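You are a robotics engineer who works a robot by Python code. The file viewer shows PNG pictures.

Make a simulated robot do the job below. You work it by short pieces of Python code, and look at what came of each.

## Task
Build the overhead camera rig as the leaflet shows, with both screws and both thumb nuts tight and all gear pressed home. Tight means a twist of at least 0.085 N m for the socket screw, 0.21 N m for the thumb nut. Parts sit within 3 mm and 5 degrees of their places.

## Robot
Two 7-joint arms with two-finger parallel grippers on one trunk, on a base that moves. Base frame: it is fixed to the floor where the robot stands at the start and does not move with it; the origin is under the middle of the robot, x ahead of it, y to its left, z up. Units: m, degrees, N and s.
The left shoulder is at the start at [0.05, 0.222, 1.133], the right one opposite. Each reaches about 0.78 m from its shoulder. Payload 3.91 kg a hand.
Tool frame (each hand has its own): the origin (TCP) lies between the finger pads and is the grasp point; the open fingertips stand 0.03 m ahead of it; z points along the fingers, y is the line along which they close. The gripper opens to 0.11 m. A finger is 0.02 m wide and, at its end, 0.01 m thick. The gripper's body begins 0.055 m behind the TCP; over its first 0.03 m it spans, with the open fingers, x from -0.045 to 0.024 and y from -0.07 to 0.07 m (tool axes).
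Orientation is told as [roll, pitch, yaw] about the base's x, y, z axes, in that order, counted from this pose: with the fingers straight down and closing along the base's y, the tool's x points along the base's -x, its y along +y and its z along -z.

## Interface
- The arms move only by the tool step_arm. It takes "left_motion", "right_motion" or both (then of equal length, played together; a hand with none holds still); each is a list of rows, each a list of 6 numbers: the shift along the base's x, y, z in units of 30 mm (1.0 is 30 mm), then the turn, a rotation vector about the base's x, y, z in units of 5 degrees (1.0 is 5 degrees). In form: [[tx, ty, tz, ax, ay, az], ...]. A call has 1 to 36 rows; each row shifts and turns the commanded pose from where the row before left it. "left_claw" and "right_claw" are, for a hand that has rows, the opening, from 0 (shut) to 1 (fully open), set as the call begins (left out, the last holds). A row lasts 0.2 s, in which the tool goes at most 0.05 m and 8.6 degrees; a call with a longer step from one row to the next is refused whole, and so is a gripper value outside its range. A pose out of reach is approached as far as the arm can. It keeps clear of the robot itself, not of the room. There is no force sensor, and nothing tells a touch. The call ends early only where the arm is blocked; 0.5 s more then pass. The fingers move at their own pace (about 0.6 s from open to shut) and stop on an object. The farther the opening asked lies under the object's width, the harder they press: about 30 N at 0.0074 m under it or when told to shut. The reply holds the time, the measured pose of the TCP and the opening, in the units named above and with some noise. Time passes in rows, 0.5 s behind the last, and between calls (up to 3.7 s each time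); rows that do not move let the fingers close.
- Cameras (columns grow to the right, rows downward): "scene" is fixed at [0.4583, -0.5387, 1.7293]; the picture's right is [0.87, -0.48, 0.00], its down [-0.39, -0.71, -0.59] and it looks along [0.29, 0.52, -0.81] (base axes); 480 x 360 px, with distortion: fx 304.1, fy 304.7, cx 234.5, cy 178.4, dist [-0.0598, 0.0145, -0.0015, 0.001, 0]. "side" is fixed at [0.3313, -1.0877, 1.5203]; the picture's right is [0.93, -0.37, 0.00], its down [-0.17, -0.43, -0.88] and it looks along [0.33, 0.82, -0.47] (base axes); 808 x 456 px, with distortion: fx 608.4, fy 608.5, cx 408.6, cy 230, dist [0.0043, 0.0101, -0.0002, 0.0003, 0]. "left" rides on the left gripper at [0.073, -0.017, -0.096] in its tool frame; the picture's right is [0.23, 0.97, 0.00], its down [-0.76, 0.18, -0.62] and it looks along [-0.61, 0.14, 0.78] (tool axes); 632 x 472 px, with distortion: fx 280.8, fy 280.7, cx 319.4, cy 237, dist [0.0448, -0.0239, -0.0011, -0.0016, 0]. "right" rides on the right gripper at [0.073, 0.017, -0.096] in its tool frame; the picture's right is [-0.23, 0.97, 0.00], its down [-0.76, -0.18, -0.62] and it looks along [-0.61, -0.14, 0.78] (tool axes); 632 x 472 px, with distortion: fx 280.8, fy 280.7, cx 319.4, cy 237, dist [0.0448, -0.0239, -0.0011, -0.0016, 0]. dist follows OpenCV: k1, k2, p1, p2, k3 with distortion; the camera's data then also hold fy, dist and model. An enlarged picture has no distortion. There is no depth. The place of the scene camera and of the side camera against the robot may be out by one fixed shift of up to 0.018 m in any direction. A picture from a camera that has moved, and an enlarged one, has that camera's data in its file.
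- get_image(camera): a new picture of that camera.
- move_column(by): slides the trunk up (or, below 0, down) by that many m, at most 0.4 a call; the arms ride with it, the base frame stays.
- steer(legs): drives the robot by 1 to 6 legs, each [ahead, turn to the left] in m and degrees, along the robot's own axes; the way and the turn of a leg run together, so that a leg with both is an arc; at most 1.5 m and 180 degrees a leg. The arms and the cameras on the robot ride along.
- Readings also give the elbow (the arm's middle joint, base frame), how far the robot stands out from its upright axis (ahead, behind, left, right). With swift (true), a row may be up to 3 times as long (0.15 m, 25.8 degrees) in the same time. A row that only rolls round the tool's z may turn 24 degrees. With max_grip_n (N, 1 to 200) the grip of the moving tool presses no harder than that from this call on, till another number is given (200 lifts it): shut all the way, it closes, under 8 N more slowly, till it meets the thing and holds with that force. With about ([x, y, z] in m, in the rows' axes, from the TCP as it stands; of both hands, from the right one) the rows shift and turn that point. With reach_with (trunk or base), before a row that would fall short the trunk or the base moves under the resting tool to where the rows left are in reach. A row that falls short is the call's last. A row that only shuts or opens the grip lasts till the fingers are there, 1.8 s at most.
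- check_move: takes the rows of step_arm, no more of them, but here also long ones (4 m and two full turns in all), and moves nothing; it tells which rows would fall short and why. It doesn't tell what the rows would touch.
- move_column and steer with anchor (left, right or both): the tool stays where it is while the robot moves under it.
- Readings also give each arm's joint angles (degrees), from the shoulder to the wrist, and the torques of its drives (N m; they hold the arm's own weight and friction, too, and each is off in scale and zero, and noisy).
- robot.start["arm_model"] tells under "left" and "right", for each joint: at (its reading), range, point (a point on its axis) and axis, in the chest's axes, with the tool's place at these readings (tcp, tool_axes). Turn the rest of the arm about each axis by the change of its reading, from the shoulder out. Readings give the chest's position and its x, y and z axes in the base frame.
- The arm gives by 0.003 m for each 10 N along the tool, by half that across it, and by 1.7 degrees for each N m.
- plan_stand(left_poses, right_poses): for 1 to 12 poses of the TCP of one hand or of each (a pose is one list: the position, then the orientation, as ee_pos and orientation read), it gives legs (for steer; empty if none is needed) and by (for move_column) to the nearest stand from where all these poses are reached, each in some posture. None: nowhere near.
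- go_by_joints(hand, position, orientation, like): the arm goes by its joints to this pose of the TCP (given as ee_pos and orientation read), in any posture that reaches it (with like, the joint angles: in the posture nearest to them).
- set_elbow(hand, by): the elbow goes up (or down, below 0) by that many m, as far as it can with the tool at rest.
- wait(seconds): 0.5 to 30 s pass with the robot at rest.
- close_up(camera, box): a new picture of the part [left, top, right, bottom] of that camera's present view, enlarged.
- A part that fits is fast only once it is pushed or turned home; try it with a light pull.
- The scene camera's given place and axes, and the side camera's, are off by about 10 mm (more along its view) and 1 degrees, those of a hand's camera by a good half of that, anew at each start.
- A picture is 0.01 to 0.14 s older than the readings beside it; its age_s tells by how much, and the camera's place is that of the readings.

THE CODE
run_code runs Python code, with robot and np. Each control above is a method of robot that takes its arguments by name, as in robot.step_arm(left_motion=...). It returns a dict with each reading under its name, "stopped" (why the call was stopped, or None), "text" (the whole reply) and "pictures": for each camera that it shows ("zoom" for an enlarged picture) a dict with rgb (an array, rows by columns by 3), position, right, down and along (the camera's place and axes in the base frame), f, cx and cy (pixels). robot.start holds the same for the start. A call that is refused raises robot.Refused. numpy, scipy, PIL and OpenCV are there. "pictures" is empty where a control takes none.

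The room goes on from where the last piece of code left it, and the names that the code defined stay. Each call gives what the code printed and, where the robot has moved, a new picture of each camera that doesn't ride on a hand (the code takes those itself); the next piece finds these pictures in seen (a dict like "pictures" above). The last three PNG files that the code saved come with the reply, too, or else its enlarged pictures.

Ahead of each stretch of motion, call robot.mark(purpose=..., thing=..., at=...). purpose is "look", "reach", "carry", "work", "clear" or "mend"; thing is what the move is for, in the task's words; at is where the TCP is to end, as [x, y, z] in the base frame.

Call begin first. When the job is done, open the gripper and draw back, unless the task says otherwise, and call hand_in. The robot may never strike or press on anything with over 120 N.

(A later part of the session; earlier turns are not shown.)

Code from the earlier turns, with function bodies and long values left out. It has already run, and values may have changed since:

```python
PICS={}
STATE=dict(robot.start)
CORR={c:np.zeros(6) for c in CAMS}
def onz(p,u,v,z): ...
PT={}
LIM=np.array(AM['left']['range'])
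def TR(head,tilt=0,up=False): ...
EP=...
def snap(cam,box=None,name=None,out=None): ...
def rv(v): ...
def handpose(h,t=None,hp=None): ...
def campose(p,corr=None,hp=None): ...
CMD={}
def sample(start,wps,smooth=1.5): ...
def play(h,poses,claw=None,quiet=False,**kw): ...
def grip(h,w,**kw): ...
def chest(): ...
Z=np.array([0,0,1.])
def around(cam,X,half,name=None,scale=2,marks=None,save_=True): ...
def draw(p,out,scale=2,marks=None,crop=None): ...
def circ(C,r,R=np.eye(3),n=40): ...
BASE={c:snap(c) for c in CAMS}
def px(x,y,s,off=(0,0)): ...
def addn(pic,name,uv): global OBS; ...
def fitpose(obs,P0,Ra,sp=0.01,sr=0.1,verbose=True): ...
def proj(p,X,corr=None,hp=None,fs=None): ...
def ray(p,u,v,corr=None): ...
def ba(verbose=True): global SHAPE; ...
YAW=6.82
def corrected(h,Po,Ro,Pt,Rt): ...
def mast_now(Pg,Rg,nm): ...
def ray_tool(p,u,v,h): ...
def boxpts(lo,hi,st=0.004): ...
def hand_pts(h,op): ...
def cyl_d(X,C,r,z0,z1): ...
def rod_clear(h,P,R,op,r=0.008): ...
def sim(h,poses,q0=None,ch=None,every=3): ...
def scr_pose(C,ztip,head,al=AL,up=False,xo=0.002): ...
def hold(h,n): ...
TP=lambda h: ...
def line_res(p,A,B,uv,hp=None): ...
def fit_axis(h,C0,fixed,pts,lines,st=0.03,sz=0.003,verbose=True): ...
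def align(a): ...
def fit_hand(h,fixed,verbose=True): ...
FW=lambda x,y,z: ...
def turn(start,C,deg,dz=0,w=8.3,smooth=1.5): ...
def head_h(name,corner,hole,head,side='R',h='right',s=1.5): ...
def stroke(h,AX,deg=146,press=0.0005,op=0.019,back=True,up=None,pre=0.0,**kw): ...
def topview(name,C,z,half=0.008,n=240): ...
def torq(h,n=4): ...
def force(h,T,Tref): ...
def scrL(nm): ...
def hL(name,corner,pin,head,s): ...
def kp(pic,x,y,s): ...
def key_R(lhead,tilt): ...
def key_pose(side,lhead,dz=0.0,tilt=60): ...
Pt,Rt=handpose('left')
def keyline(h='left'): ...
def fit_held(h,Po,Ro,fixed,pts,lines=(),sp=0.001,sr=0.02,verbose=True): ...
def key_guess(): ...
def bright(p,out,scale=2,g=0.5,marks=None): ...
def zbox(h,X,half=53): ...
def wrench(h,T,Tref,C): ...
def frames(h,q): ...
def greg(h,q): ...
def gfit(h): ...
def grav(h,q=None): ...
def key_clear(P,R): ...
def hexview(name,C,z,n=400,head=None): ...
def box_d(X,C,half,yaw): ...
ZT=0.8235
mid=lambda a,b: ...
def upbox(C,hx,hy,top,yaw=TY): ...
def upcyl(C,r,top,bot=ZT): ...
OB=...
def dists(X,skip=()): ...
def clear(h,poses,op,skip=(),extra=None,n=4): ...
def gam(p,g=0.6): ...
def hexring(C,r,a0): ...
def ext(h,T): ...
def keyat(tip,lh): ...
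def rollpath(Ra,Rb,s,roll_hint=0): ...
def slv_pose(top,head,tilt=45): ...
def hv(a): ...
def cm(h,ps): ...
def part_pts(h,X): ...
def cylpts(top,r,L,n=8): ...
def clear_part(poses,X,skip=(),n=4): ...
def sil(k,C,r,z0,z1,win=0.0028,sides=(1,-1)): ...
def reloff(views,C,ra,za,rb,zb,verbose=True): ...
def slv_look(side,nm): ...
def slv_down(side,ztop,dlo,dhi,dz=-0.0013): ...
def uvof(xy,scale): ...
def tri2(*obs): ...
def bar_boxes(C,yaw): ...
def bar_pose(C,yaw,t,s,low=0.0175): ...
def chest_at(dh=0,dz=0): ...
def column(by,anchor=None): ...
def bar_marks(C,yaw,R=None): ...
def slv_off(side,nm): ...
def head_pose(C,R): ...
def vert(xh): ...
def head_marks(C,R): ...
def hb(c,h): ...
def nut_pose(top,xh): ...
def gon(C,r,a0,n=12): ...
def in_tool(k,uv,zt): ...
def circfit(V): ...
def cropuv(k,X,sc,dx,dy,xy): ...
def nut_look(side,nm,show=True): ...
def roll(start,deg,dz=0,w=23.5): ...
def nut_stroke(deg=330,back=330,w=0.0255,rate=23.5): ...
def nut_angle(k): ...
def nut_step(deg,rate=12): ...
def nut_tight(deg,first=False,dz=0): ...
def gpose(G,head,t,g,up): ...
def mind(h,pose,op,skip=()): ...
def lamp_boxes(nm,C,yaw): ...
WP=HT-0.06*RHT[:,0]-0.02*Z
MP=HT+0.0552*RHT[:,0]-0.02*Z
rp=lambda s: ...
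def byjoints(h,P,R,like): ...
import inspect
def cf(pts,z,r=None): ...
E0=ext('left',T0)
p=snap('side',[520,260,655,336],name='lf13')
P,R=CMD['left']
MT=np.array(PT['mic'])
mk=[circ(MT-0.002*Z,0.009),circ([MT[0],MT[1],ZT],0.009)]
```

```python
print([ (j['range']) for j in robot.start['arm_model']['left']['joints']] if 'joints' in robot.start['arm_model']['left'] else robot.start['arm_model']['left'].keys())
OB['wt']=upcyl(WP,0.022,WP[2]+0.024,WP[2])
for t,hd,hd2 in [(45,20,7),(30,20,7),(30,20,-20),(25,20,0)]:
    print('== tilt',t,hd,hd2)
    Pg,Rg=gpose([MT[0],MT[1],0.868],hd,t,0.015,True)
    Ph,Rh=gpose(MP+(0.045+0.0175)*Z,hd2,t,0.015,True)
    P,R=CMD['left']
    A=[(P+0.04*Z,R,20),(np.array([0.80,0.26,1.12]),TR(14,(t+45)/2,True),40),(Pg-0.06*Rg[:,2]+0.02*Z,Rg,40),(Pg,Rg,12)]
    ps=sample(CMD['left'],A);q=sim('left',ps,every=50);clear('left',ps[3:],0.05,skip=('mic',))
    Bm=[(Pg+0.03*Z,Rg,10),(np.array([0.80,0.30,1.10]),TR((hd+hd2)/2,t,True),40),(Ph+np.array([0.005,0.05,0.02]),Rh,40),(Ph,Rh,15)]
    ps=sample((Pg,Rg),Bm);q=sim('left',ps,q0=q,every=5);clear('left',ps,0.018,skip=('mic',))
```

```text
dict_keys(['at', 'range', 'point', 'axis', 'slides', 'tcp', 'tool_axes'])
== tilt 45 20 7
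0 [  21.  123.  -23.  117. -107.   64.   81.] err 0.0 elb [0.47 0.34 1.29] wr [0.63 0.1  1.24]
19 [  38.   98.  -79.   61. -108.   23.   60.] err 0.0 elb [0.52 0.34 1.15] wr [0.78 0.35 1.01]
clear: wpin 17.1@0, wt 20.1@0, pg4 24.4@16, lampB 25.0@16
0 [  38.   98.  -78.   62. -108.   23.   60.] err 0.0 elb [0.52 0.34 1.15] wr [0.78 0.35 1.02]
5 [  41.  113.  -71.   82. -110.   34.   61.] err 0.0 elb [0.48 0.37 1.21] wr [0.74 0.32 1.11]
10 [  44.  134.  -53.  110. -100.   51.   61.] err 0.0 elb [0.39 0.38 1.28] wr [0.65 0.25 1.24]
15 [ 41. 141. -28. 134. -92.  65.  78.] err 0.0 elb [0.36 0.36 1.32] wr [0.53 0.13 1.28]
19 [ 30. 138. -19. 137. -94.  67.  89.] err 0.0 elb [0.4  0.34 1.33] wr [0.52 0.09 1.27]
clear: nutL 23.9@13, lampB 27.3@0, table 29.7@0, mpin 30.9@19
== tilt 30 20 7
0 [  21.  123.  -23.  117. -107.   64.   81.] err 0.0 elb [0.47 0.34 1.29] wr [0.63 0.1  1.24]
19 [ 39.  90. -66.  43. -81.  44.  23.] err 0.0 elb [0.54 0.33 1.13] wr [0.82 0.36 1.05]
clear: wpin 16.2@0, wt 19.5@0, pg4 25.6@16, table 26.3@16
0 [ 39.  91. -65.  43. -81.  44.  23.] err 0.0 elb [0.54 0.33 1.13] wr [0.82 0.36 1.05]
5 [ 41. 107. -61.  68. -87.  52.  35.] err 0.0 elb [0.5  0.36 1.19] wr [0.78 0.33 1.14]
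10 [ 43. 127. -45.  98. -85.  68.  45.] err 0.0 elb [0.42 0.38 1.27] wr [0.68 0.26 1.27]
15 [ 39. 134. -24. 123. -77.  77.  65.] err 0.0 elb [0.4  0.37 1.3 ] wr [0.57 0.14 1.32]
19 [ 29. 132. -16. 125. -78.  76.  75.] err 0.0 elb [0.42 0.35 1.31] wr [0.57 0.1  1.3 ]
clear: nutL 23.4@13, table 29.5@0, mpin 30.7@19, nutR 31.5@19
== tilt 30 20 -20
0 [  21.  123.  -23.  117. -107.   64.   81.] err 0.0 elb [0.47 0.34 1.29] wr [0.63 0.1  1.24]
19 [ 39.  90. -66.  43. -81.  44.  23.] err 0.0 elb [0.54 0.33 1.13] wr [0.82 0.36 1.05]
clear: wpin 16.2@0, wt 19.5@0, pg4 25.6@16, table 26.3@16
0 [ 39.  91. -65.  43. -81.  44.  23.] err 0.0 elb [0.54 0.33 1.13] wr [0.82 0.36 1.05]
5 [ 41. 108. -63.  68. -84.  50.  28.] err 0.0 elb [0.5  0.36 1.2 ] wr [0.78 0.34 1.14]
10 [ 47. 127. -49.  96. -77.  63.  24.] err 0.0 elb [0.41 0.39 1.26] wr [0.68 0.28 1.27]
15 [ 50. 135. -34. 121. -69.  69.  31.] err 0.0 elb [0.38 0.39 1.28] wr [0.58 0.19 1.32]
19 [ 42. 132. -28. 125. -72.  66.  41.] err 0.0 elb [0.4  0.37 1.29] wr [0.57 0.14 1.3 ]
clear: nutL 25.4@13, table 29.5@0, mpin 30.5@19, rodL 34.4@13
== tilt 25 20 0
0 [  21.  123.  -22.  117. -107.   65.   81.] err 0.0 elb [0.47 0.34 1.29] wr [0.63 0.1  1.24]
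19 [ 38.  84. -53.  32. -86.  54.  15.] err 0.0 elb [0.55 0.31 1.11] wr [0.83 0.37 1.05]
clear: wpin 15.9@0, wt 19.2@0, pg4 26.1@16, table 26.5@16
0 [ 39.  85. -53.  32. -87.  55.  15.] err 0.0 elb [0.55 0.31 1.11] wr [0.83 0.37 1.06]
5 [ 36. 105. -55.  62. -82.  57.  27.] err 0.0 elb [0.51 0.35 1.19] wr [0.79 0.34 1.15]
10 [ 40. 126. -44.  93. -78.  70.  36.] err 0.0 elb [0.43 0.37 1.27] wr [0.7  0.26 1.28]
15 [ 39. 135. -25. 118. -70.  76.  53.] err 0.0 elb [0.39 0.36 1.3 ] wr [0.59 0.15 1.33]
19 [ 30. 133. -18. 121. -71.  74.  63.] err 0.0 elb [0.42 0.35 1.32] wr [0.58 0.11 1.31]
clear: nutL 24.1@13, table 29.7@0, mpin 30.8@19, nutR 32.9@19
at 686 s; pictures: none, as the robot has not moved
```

```python
print(LIM.T)
P,R=CMD['left']
robot.mark(purpose="carry", thing="brass weight", at=[float(x) for x in P-0.005*Z])
play('left',[(P-d*Z,R) for d in (0.0025,0.0045,0.006)])
force('left',ext('left',STATE['left_joint torques']),E0)
t=38;Pg,Rg=gpose([MT[0],MT[1],0.868],20,t,0.015,True)
P,R=CMD['left']
Pp=Pg-0.045*Rg[:,2]+0.012*Z
A=[(P,R,1),(P+0.035*Z,R,16),(np.array([0.80,0.24,1.13]),TR(12,43,True),40),(Pp+np.array([-0.012,-0.008,0.04]),Rg,42),(Pp,Rg,25)]
ps=hold('left',1)+sample(CMD['left'],A)
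sim('left',ps,every=50);clear('left',ps,0.051,skip=('wt','wpin'));cm('left',ps)
```

```text
[[ -66.  -23. -147.    2. -164. -115. -172.]
 [ 170.  147.  147.  144.  164.  115.  172.]]
t687.1 n3 left [0.7673, 0.1188, 1.0928] res [0.6 0.1 0.3] [-0.06 -0.11 -0.09] op 42.0 q [21, 122, -24, 118, -109, 64, 83] tq [3.29, 7.7, 4.69, -2.52, -0.55, -0.08, -0.08] elb [0.48 0.34 1.28] cz 1.1348
force of the hand [ 0.4  0.6 -3. ]
0 [  21.  122.  -24.  118. -109.   64.   82.] err 0.0 elb [0.47 0.34 1.28] wr [0.63 0.1  1.23]
14 [ 38. 106. -72.  69. -95.  34.  47.] err 0.0 elb [0.5  0.36 1.19] wr [0.77 0.34 1.08]
clear: head 3.4@0, nutL 6.6@0, nutR 6.6@0, hblock 15.0@0
check (x1): every row is in reach
at 687 s; pictures: scene, side
```

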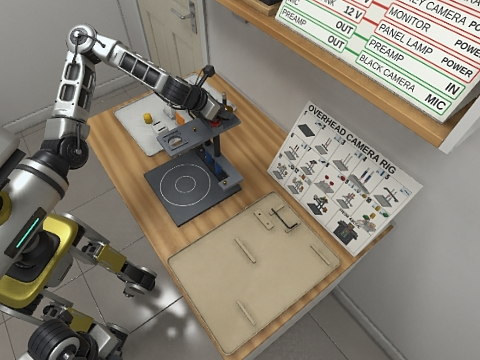

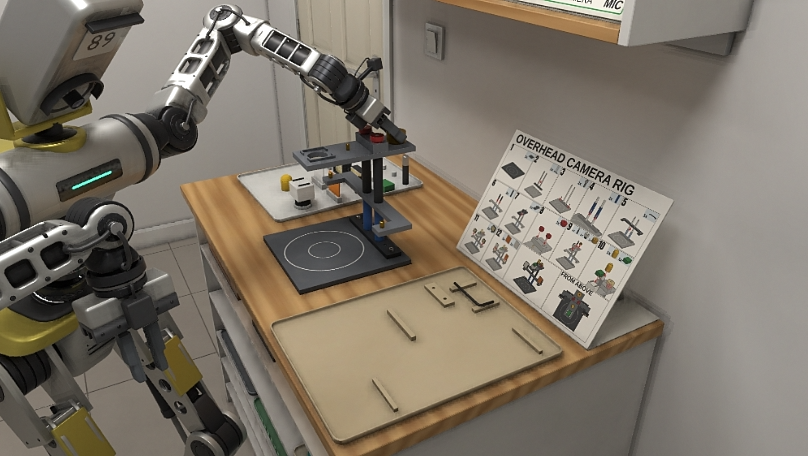

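```python
robot.mark(purpose="clear", thing="brass weight", at=[float(x) for x in P+0.035*Z])
grip('left',0.051)
robot.mark(purpose="reach", thing="microphone", at=[float(x) for x in Pg])
play('left',ps[1:]+[ps[-1]])
BASE['left']=snap('left',name='mic_p',out='mic_p.png')
mk=[circ(MT-0.002*Z,0.009),circ([MT[0],MT[1],ZT],0.009)]
around('left',MT-0.04*Z,0.04,'mic_l2',marks=mk)
around('side',WP+0.02*Z,0.05,'wt_s5',marks=[circ(WP,0.022),circ(WP+0.024*Z,0.022)]);
```

```text
t687.7 n1 left [0.7678, 0.1187, 1.0912] res [ 1.1 -0.  -1.3] [-0.06 -0.11 -0.09] op 51.2 q [21, 122, -24, 118, -109, 64, 83] tq [3.65, 8.38, 4.82, -2.5, -0.63, -0.07, -0.03] elb [0.48 0.34 1.29] cz 1.1347
t691.1 n15 left [0.8769, 0.3826, 0.9266] res [-0.7 -1.1 -0.7] [-0.29  0.11  0.02] op 51.2 q [37, 106, -71, 70, -94, 34, 47] tq [2.02, 11.71, 4.07, -2.19, -0.38, -0.49, 0.03] elb [0.5  0.36 1.19] cz 1.1347
at 691 s; pictures: scene, side, mic_p.png, mic_l2.png, wt_s5.png
```

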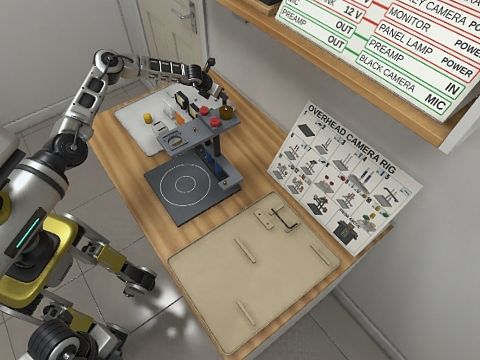

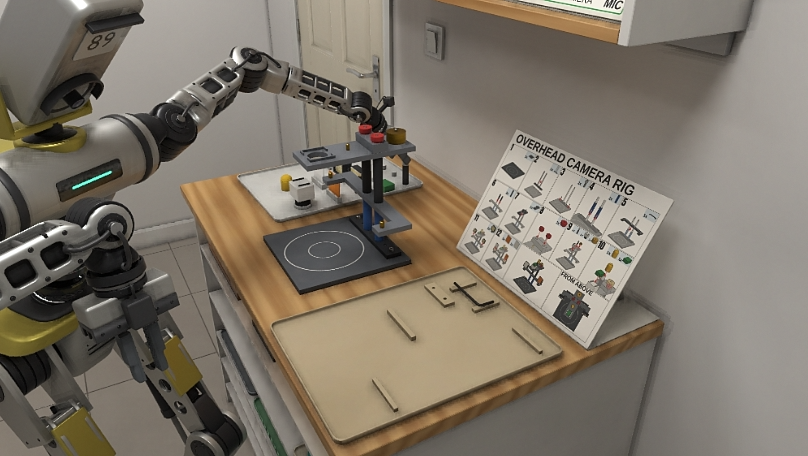

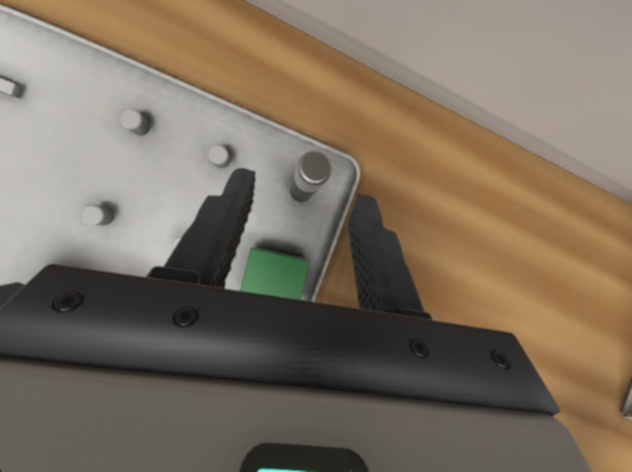

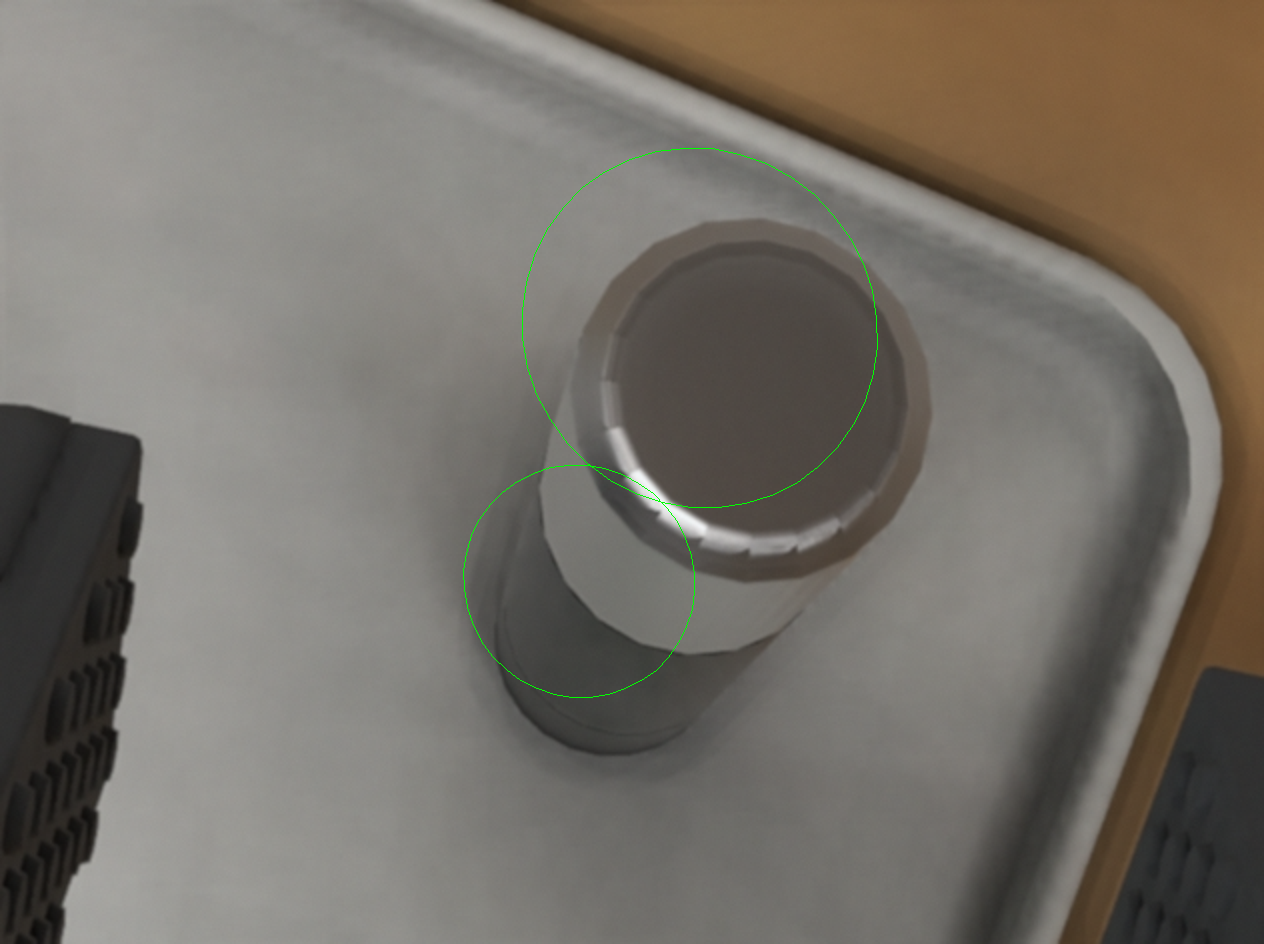

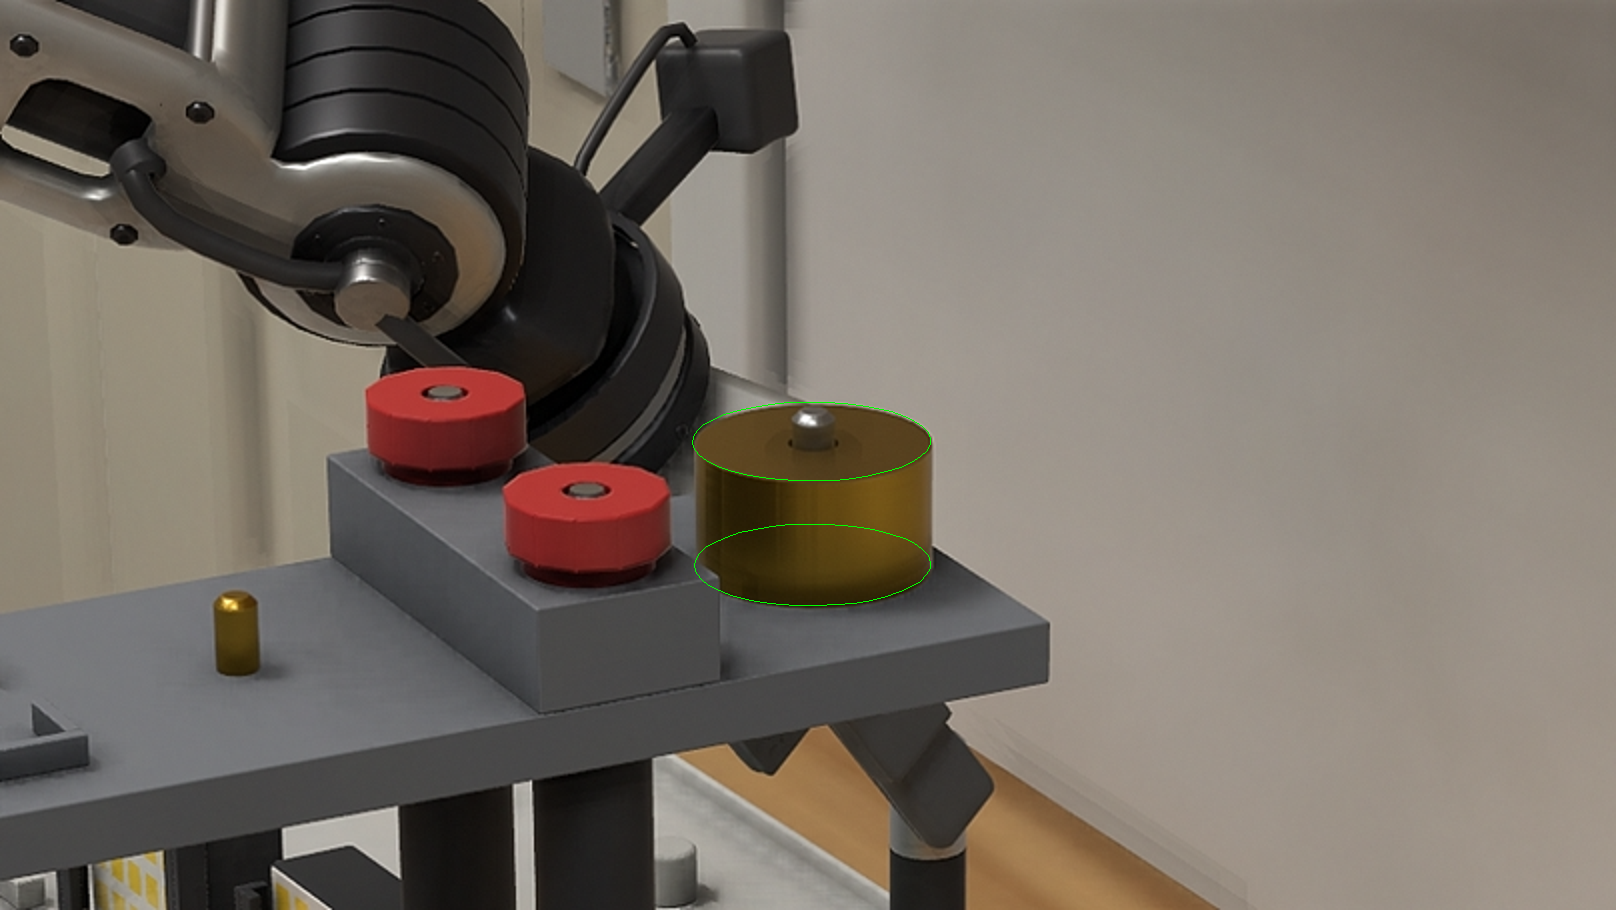

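```python
X,e=tri2(('mic_l',(392,205),2),('mic_l2',(759,391),2),('mic_s',(808,297),2));print('top',np.round(X,4),e*1000)
Xb,e=tri2(('mic_l',(866,731),2),('mic_l2',(611,638),2),('mic_s',(808,629),2));print('bot',np.round(Xb,4),e*1000)
print(onz(PICS['mic_l2'],*uvof((753,400),2),X[2]-0.0015),onz(PICS['mic_l2'],*uvof((611,638),2),Xb[2]))
bc=np.mean([PT[k] for k in PT if k.startswith('bat_')],0);print([ (k,np.round(PT[k],4)) for k in PT if k.startswith('bat_')])
around('left',[0.844,0.379,0.843],0.05,'bat_l',marks=[np.array(PT[k]) for k in PT if k.startswith('bat_')]);
```

```text
top [0.9103 0.3927 0.9092] 1.130224646207062
bot [0.91   0.3925 0.825 ] 1.0524609501023172
[0.9098 0.3923 0.9077] [0.9096 0.392  0.825 ]
[('bat_FL', array([0.8539, 0.4048, 0.8429])), ('bat_FR', array([0.8665, 0.3625, 0.8433])), ('bat_NL', array([0.8217, 0.3948, 0.8431])), ('bat_NR', array([0.8341, 0.3529, 0.843 ]))]
at 691 s; pictures: bat_l.png
```

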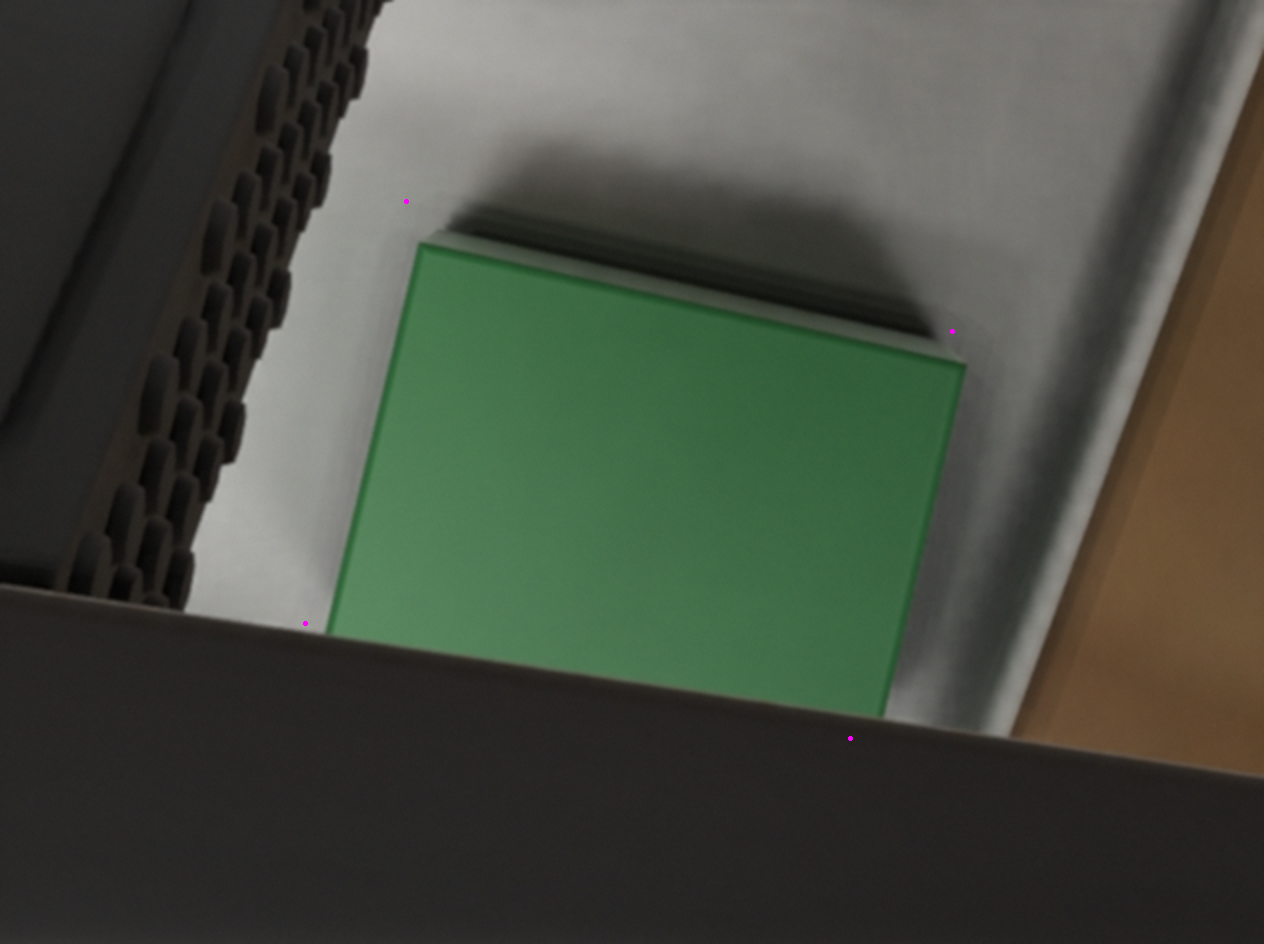

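```python
BATF=[onz(PICS['bat_l'],*uvof(q,2),0.8445) for q in [(419,243),(966,365),(326,634),(884,716)]];print(np.round(BATF,4))
MT=np.array([0.9098,0.3922,0.9088]);OB['mic']=upcyl(MT,0.009,MT[2])
Pg,Rg=gpose([MT[0],MT[1],0.869],20,t,0.015,True)
Pg=Pg+np.array([0.0003,0.0006,0.0003])
robot.mark(purpose="reach", thing="microphone", at=[float(x) for x in Pg])
ps=sample(CMD['left'],[(Pg-0.012*Rg[:,2]+0.002*Z,Rg,18),(Pg,Rg,8)])
clear('left',ps,0.032)
play('left',ps,0.032)
BASE['left']=snap('left')
around('left',MT-0.02*Z,0.03,'mic_l3',marks=[circ(MT-0.0015*Z,0.009),np.array([MT[0],MT[1],0.869])]);
Ph_,Rh_=handpose(PICS['mic_l3']) if False else (np.array(STATE['left_ee_pos']),Rg)
print((np.array([MT[0],MT[1],0.869])-Ph_)@Rg*1000)
```

```text
[[0.8518 0.4022 0.8445]
 [0.8647 0.3603 0.8445]
 [0.8221 0.393  0.8445]
 [0.8372 0.3517 0.8445]]
clear: mic 5.0@0, table 27.5@5, lampB 35.7@5, pg4 35.9@5
t692.5 n6 left [0.9004, 0.3896, 0.8799] res [-1.  -0.  -1.2] [-0.22  0.13 -0.02] op 31.9 q [36, 96, -73, 57, -90, 30, 41] tq [2.84, 12.1, 3.67, -2.44, -0.24, -0.51, 0.02] elb [0.53 0.34 1.15] cz 1.1347
[ 0.9506  0.7718 14.575 ]
at 693 s; pictures: scene, side, mic_l3.png
```

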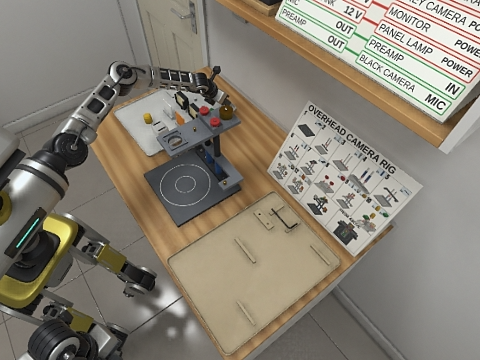

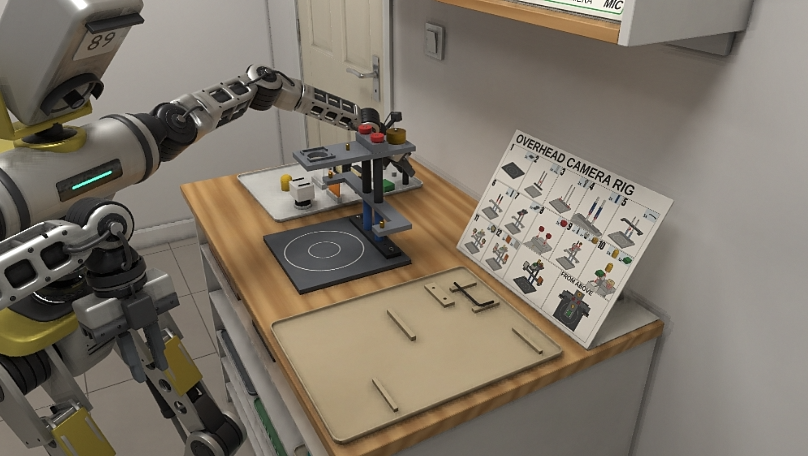

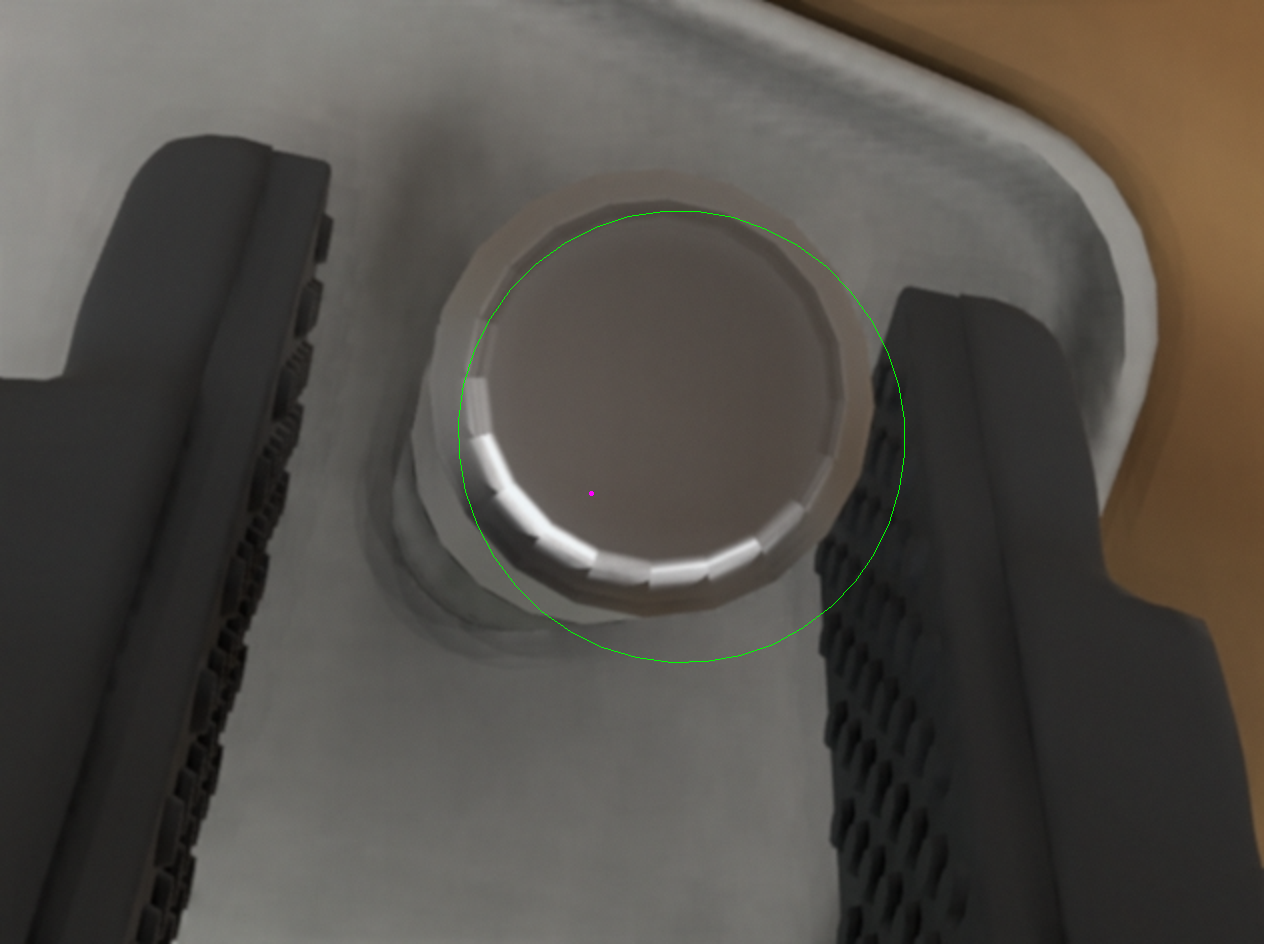

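```python
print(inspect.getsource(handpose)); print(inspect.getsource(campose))
p=PICS['mic_l3'];Pt,Rt=handpose(p) if 'hand' not in p else p['hand']
X=onz(p,*uvof((655,392),2),MT[2]-0.0015);print(np.round(X,4),np.round((X-Pt)@Rt*1000,2), np.round((np.array([X[0],X[1],0.869])-Pt)@Rt*1000,2))
print(Pt,STATE['left_ee_pos'])
```

```text
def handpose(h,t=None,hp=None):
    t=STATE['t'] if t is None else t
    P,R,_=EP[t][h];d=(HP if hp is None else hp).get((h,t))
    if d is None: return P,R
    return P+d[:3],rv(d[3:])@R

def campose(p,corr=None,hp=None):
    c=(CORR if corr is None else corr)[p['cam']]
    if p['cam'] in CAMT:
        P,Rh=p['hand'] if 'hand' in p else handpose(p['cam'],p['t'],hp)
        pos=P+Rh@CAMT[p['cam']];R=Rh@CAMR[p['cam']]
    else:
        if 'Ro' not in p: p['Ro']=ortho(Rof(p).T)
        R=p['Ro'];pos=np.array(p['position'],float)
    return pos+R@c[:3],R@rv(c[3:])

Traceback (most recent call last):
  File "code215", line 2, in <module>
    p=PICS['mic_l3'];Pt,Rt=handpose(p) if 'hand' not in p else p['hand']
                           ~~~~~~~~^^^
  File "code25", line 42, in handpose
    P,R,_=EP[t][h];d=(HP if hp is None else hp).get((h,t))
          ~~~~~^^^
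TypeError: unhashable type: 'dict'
at 693 s; pictures: none, as the robot has not moved
```

```python
p=PICS['mic_l3'];Pt,Rt=handpose('left')
X=onz(p,*uvof((655,392),2),MT[2]-0.0015);print(np.round(X,4),np.round((X-Pt)@Rt*1000,2), np.round((np.array([X[0],X[1],0.869])-Pt)@Rt*1000,2))
print(Pt,STATE['left_ee_pos'],EP[STATE['t']]['left'][2], CORR['left'])
```

```text
[0.9107 0.3941 0.9073] [ 25.7   -0.67 -14.75] [ 2.22 -0.78 15.52]
[0.9004 0.3896 0.8799] [0.9004, 0.3896, 0.8799] 0.0319 [ 0.007   0.0007 -0.0031  0.0003  0.0079 -0.0019]
at 693 s; pictures: none, as the robot has not moved
```

```python
grip('left',0.0,max_grip_n=200)
BASE['left']=snap('left')
around('left',MT-0.02*Z,0.03,'mic_l4',marks=[circ(MT-0.0015*Z,0.009),np.array([MT[0],MT[1],0.869])]);
around('side',MT-0.04*Z,0.05,'mic_s4');
```

```text
t693.1 n1 left [0.9003, 0.3898, 0.88] res [-1.1  0.2 -1.1] [-0.15 -0.05 -0.02] op 17.1 q [36, 96, -73, 57, -90, 30, 41] tq [3.18, 11.63, 3.79, -2.25, -0.2, -0.45, 0.01] elb [0.53 0.34 1.15] cz 1.1347
at 693 s; pictures: scene, side, mic_l4.png, mic_s4.png
```

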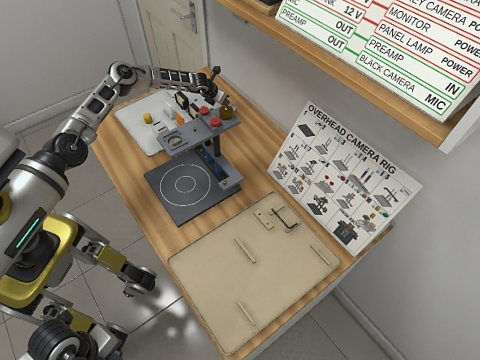

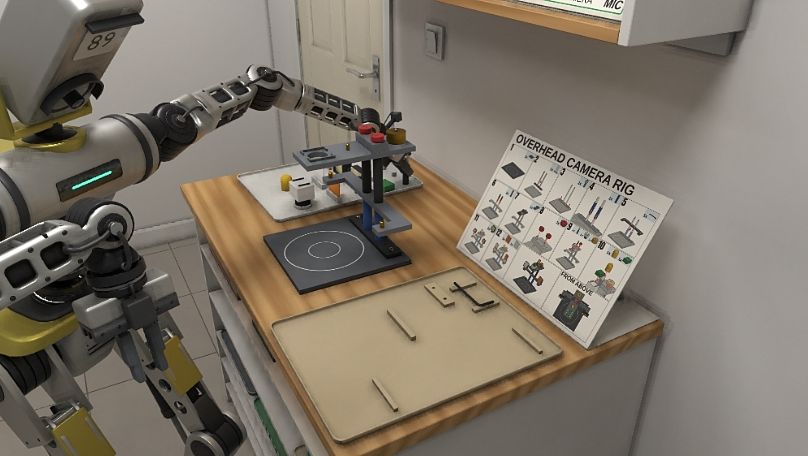

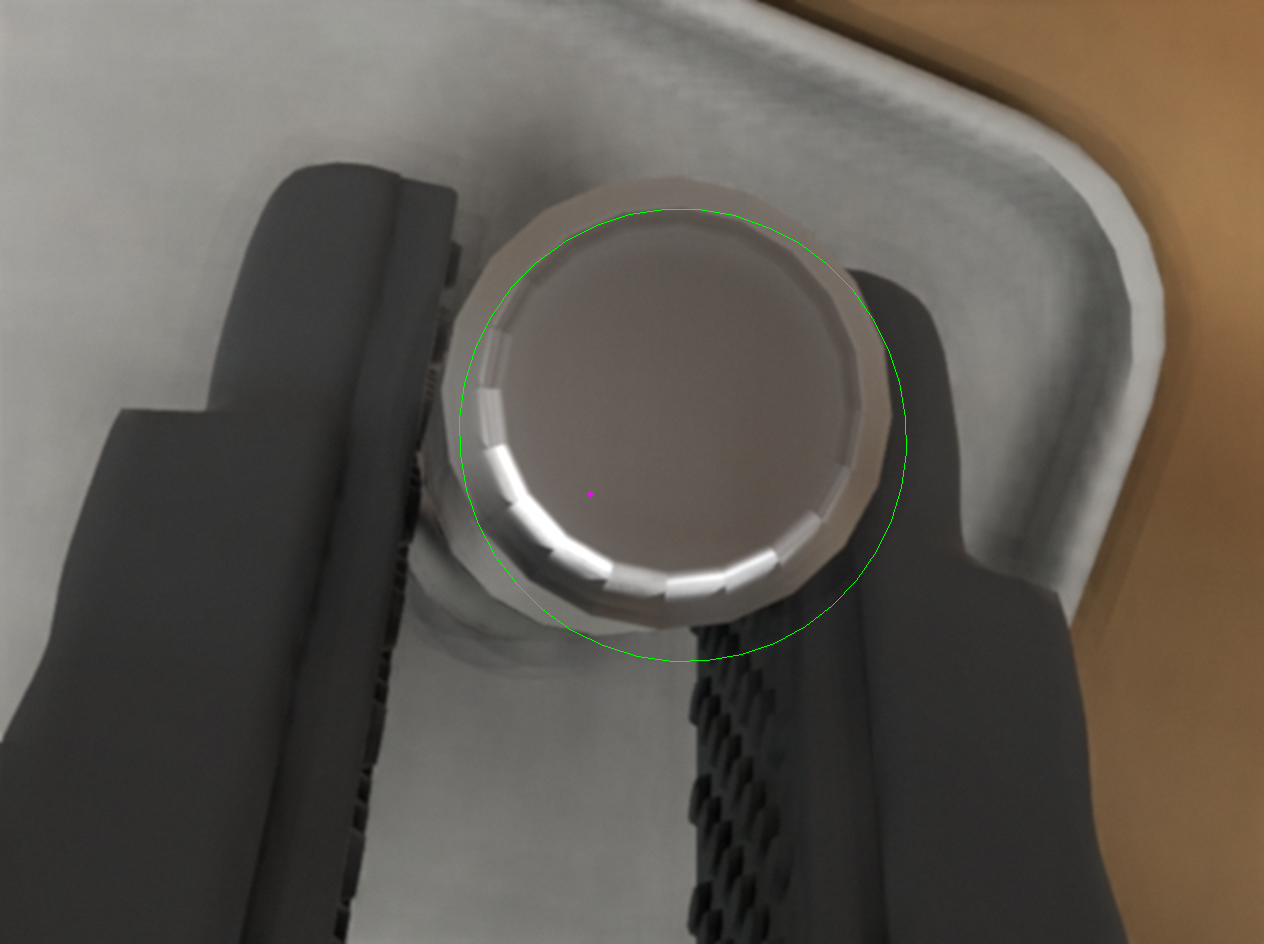

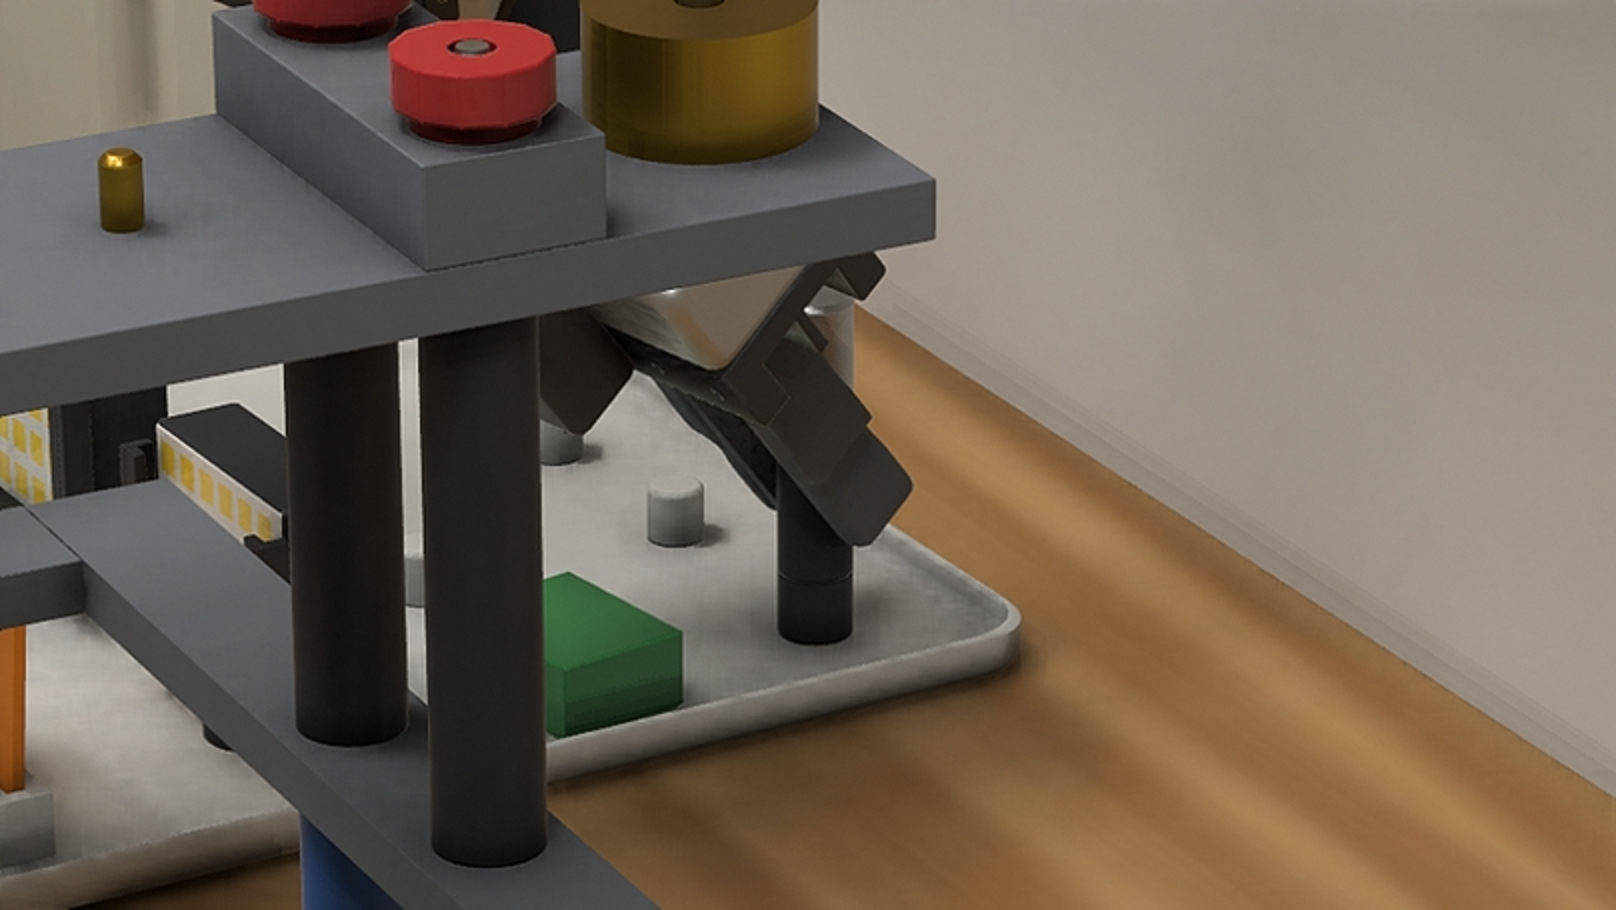

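```python
p=PICS['mic_l4'];Pt,Rt=handpose('left')
X=onz(p,*uvof((667,402),2),MT[2]-0.0015)
MB_t=(np.array([X[0],X[1],0.8242])-Pt)@Rt;print(MB_t*1000)
OB.pop('mic',None)
Rh=TR(YAW,t,True);Ph=MP+0.0185*Z-Rh@MB_t
P,R=CMD['left']
Bm=[(P+0.025*Z,R,12),(P+np.array([-0.02,-0.01,0.09]),R,35),(np.array([0.76,0.29,1.13]),TR(13,t,True),42),(Ph+np.array([0.004,0.06,0.025]),Rh,42),(Ph+0.012*Z,Rh,25),(Ph,Rh,7)]
ps=sample(CMD['left'],Bm);ps+=ps[-1:]
sim('left',ps,every=6)
ex=np.array([MB_t+0.009*(np.cos(a)*Rt[0]+np.sin(a)*Rt[1]) + dz*Rt[2] for a in np.linspace(0,6.28,12) for dz in (0,0.02,0.04)])
clear('left',ps[2:],0.018,extra=ex);cm('left',ps)
```

```text
[-25.7509  -0.1636  50.6922]
0 [ 37.  97. -72.  56. -90.  31.  40.] err 0.0 elb [0.53 0.34 1.15] wr [0.79 0.35 1.03]
6 [ 40. 122. -61.  89. -94.  47.  49.] err 0.0 elb [0.45 0.37 1.25] wr [0.72 0.31 1.19]
12 [ 43. 143. -36. 124. -83.  63.  61.] err 0.0 elb [0.35 0.37 1.31] wr [0.57 0.18 1.3 ]
18 [ 28. 142. -19. 132. -83.  64.  81.] err 0.0 elb [0.39 0.33 1.35] wr [0.54 0.09 1.28]
19 [ 28. 142. -19. 132. -83.  64.  81.] err 0.0 elb [0.39 0.33 1.35] wr [0.54 0.09 1.28]
clear: mpin 5.7@16, head 18.5@16, nutL 25.0@12, hblock 26.6@11
check (x1): every row is in reach
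at 693 s; pictures: scene, side
```

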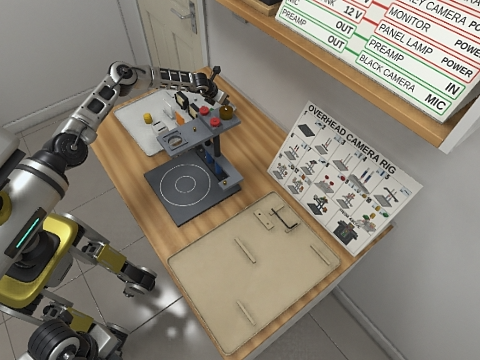

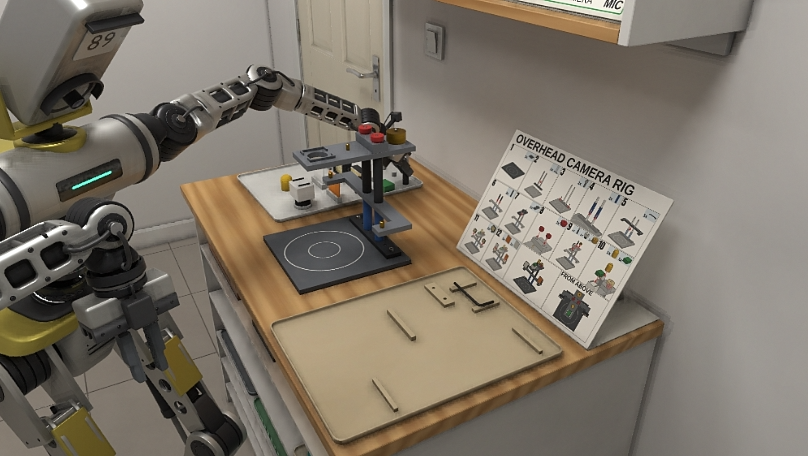

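```python
robot.mark(purpose="carry", thing="microphone", at=[float(x) for x in Ph-0.0185*Z])
play('left',ps)
BASE['left']=snap('left',name='mic_h',out='mic_h.png')
around('side',MP+0.045*Z,0.05,'mic_hs');around('scene',MP+0.03*Z,0.05,'mic_hc');
```

```text
t697.2 n20 left [0.6576, 0.1073, 1.1344] res [ 0.1  1.1 -0.3] [ 0.05  0.21 -0.16] op 17.1 q [35, 127, -16, 132, -90, 80, 82] tq [2.7, 5.96, 3.77, -2.97, -0.71, -0.14, 0.0] elb [0.43 0.36 1.29] cz 1.135
at 697 s; pictures: scene, side, mic_h.png, mic_hs.png, mic_hc.png
```

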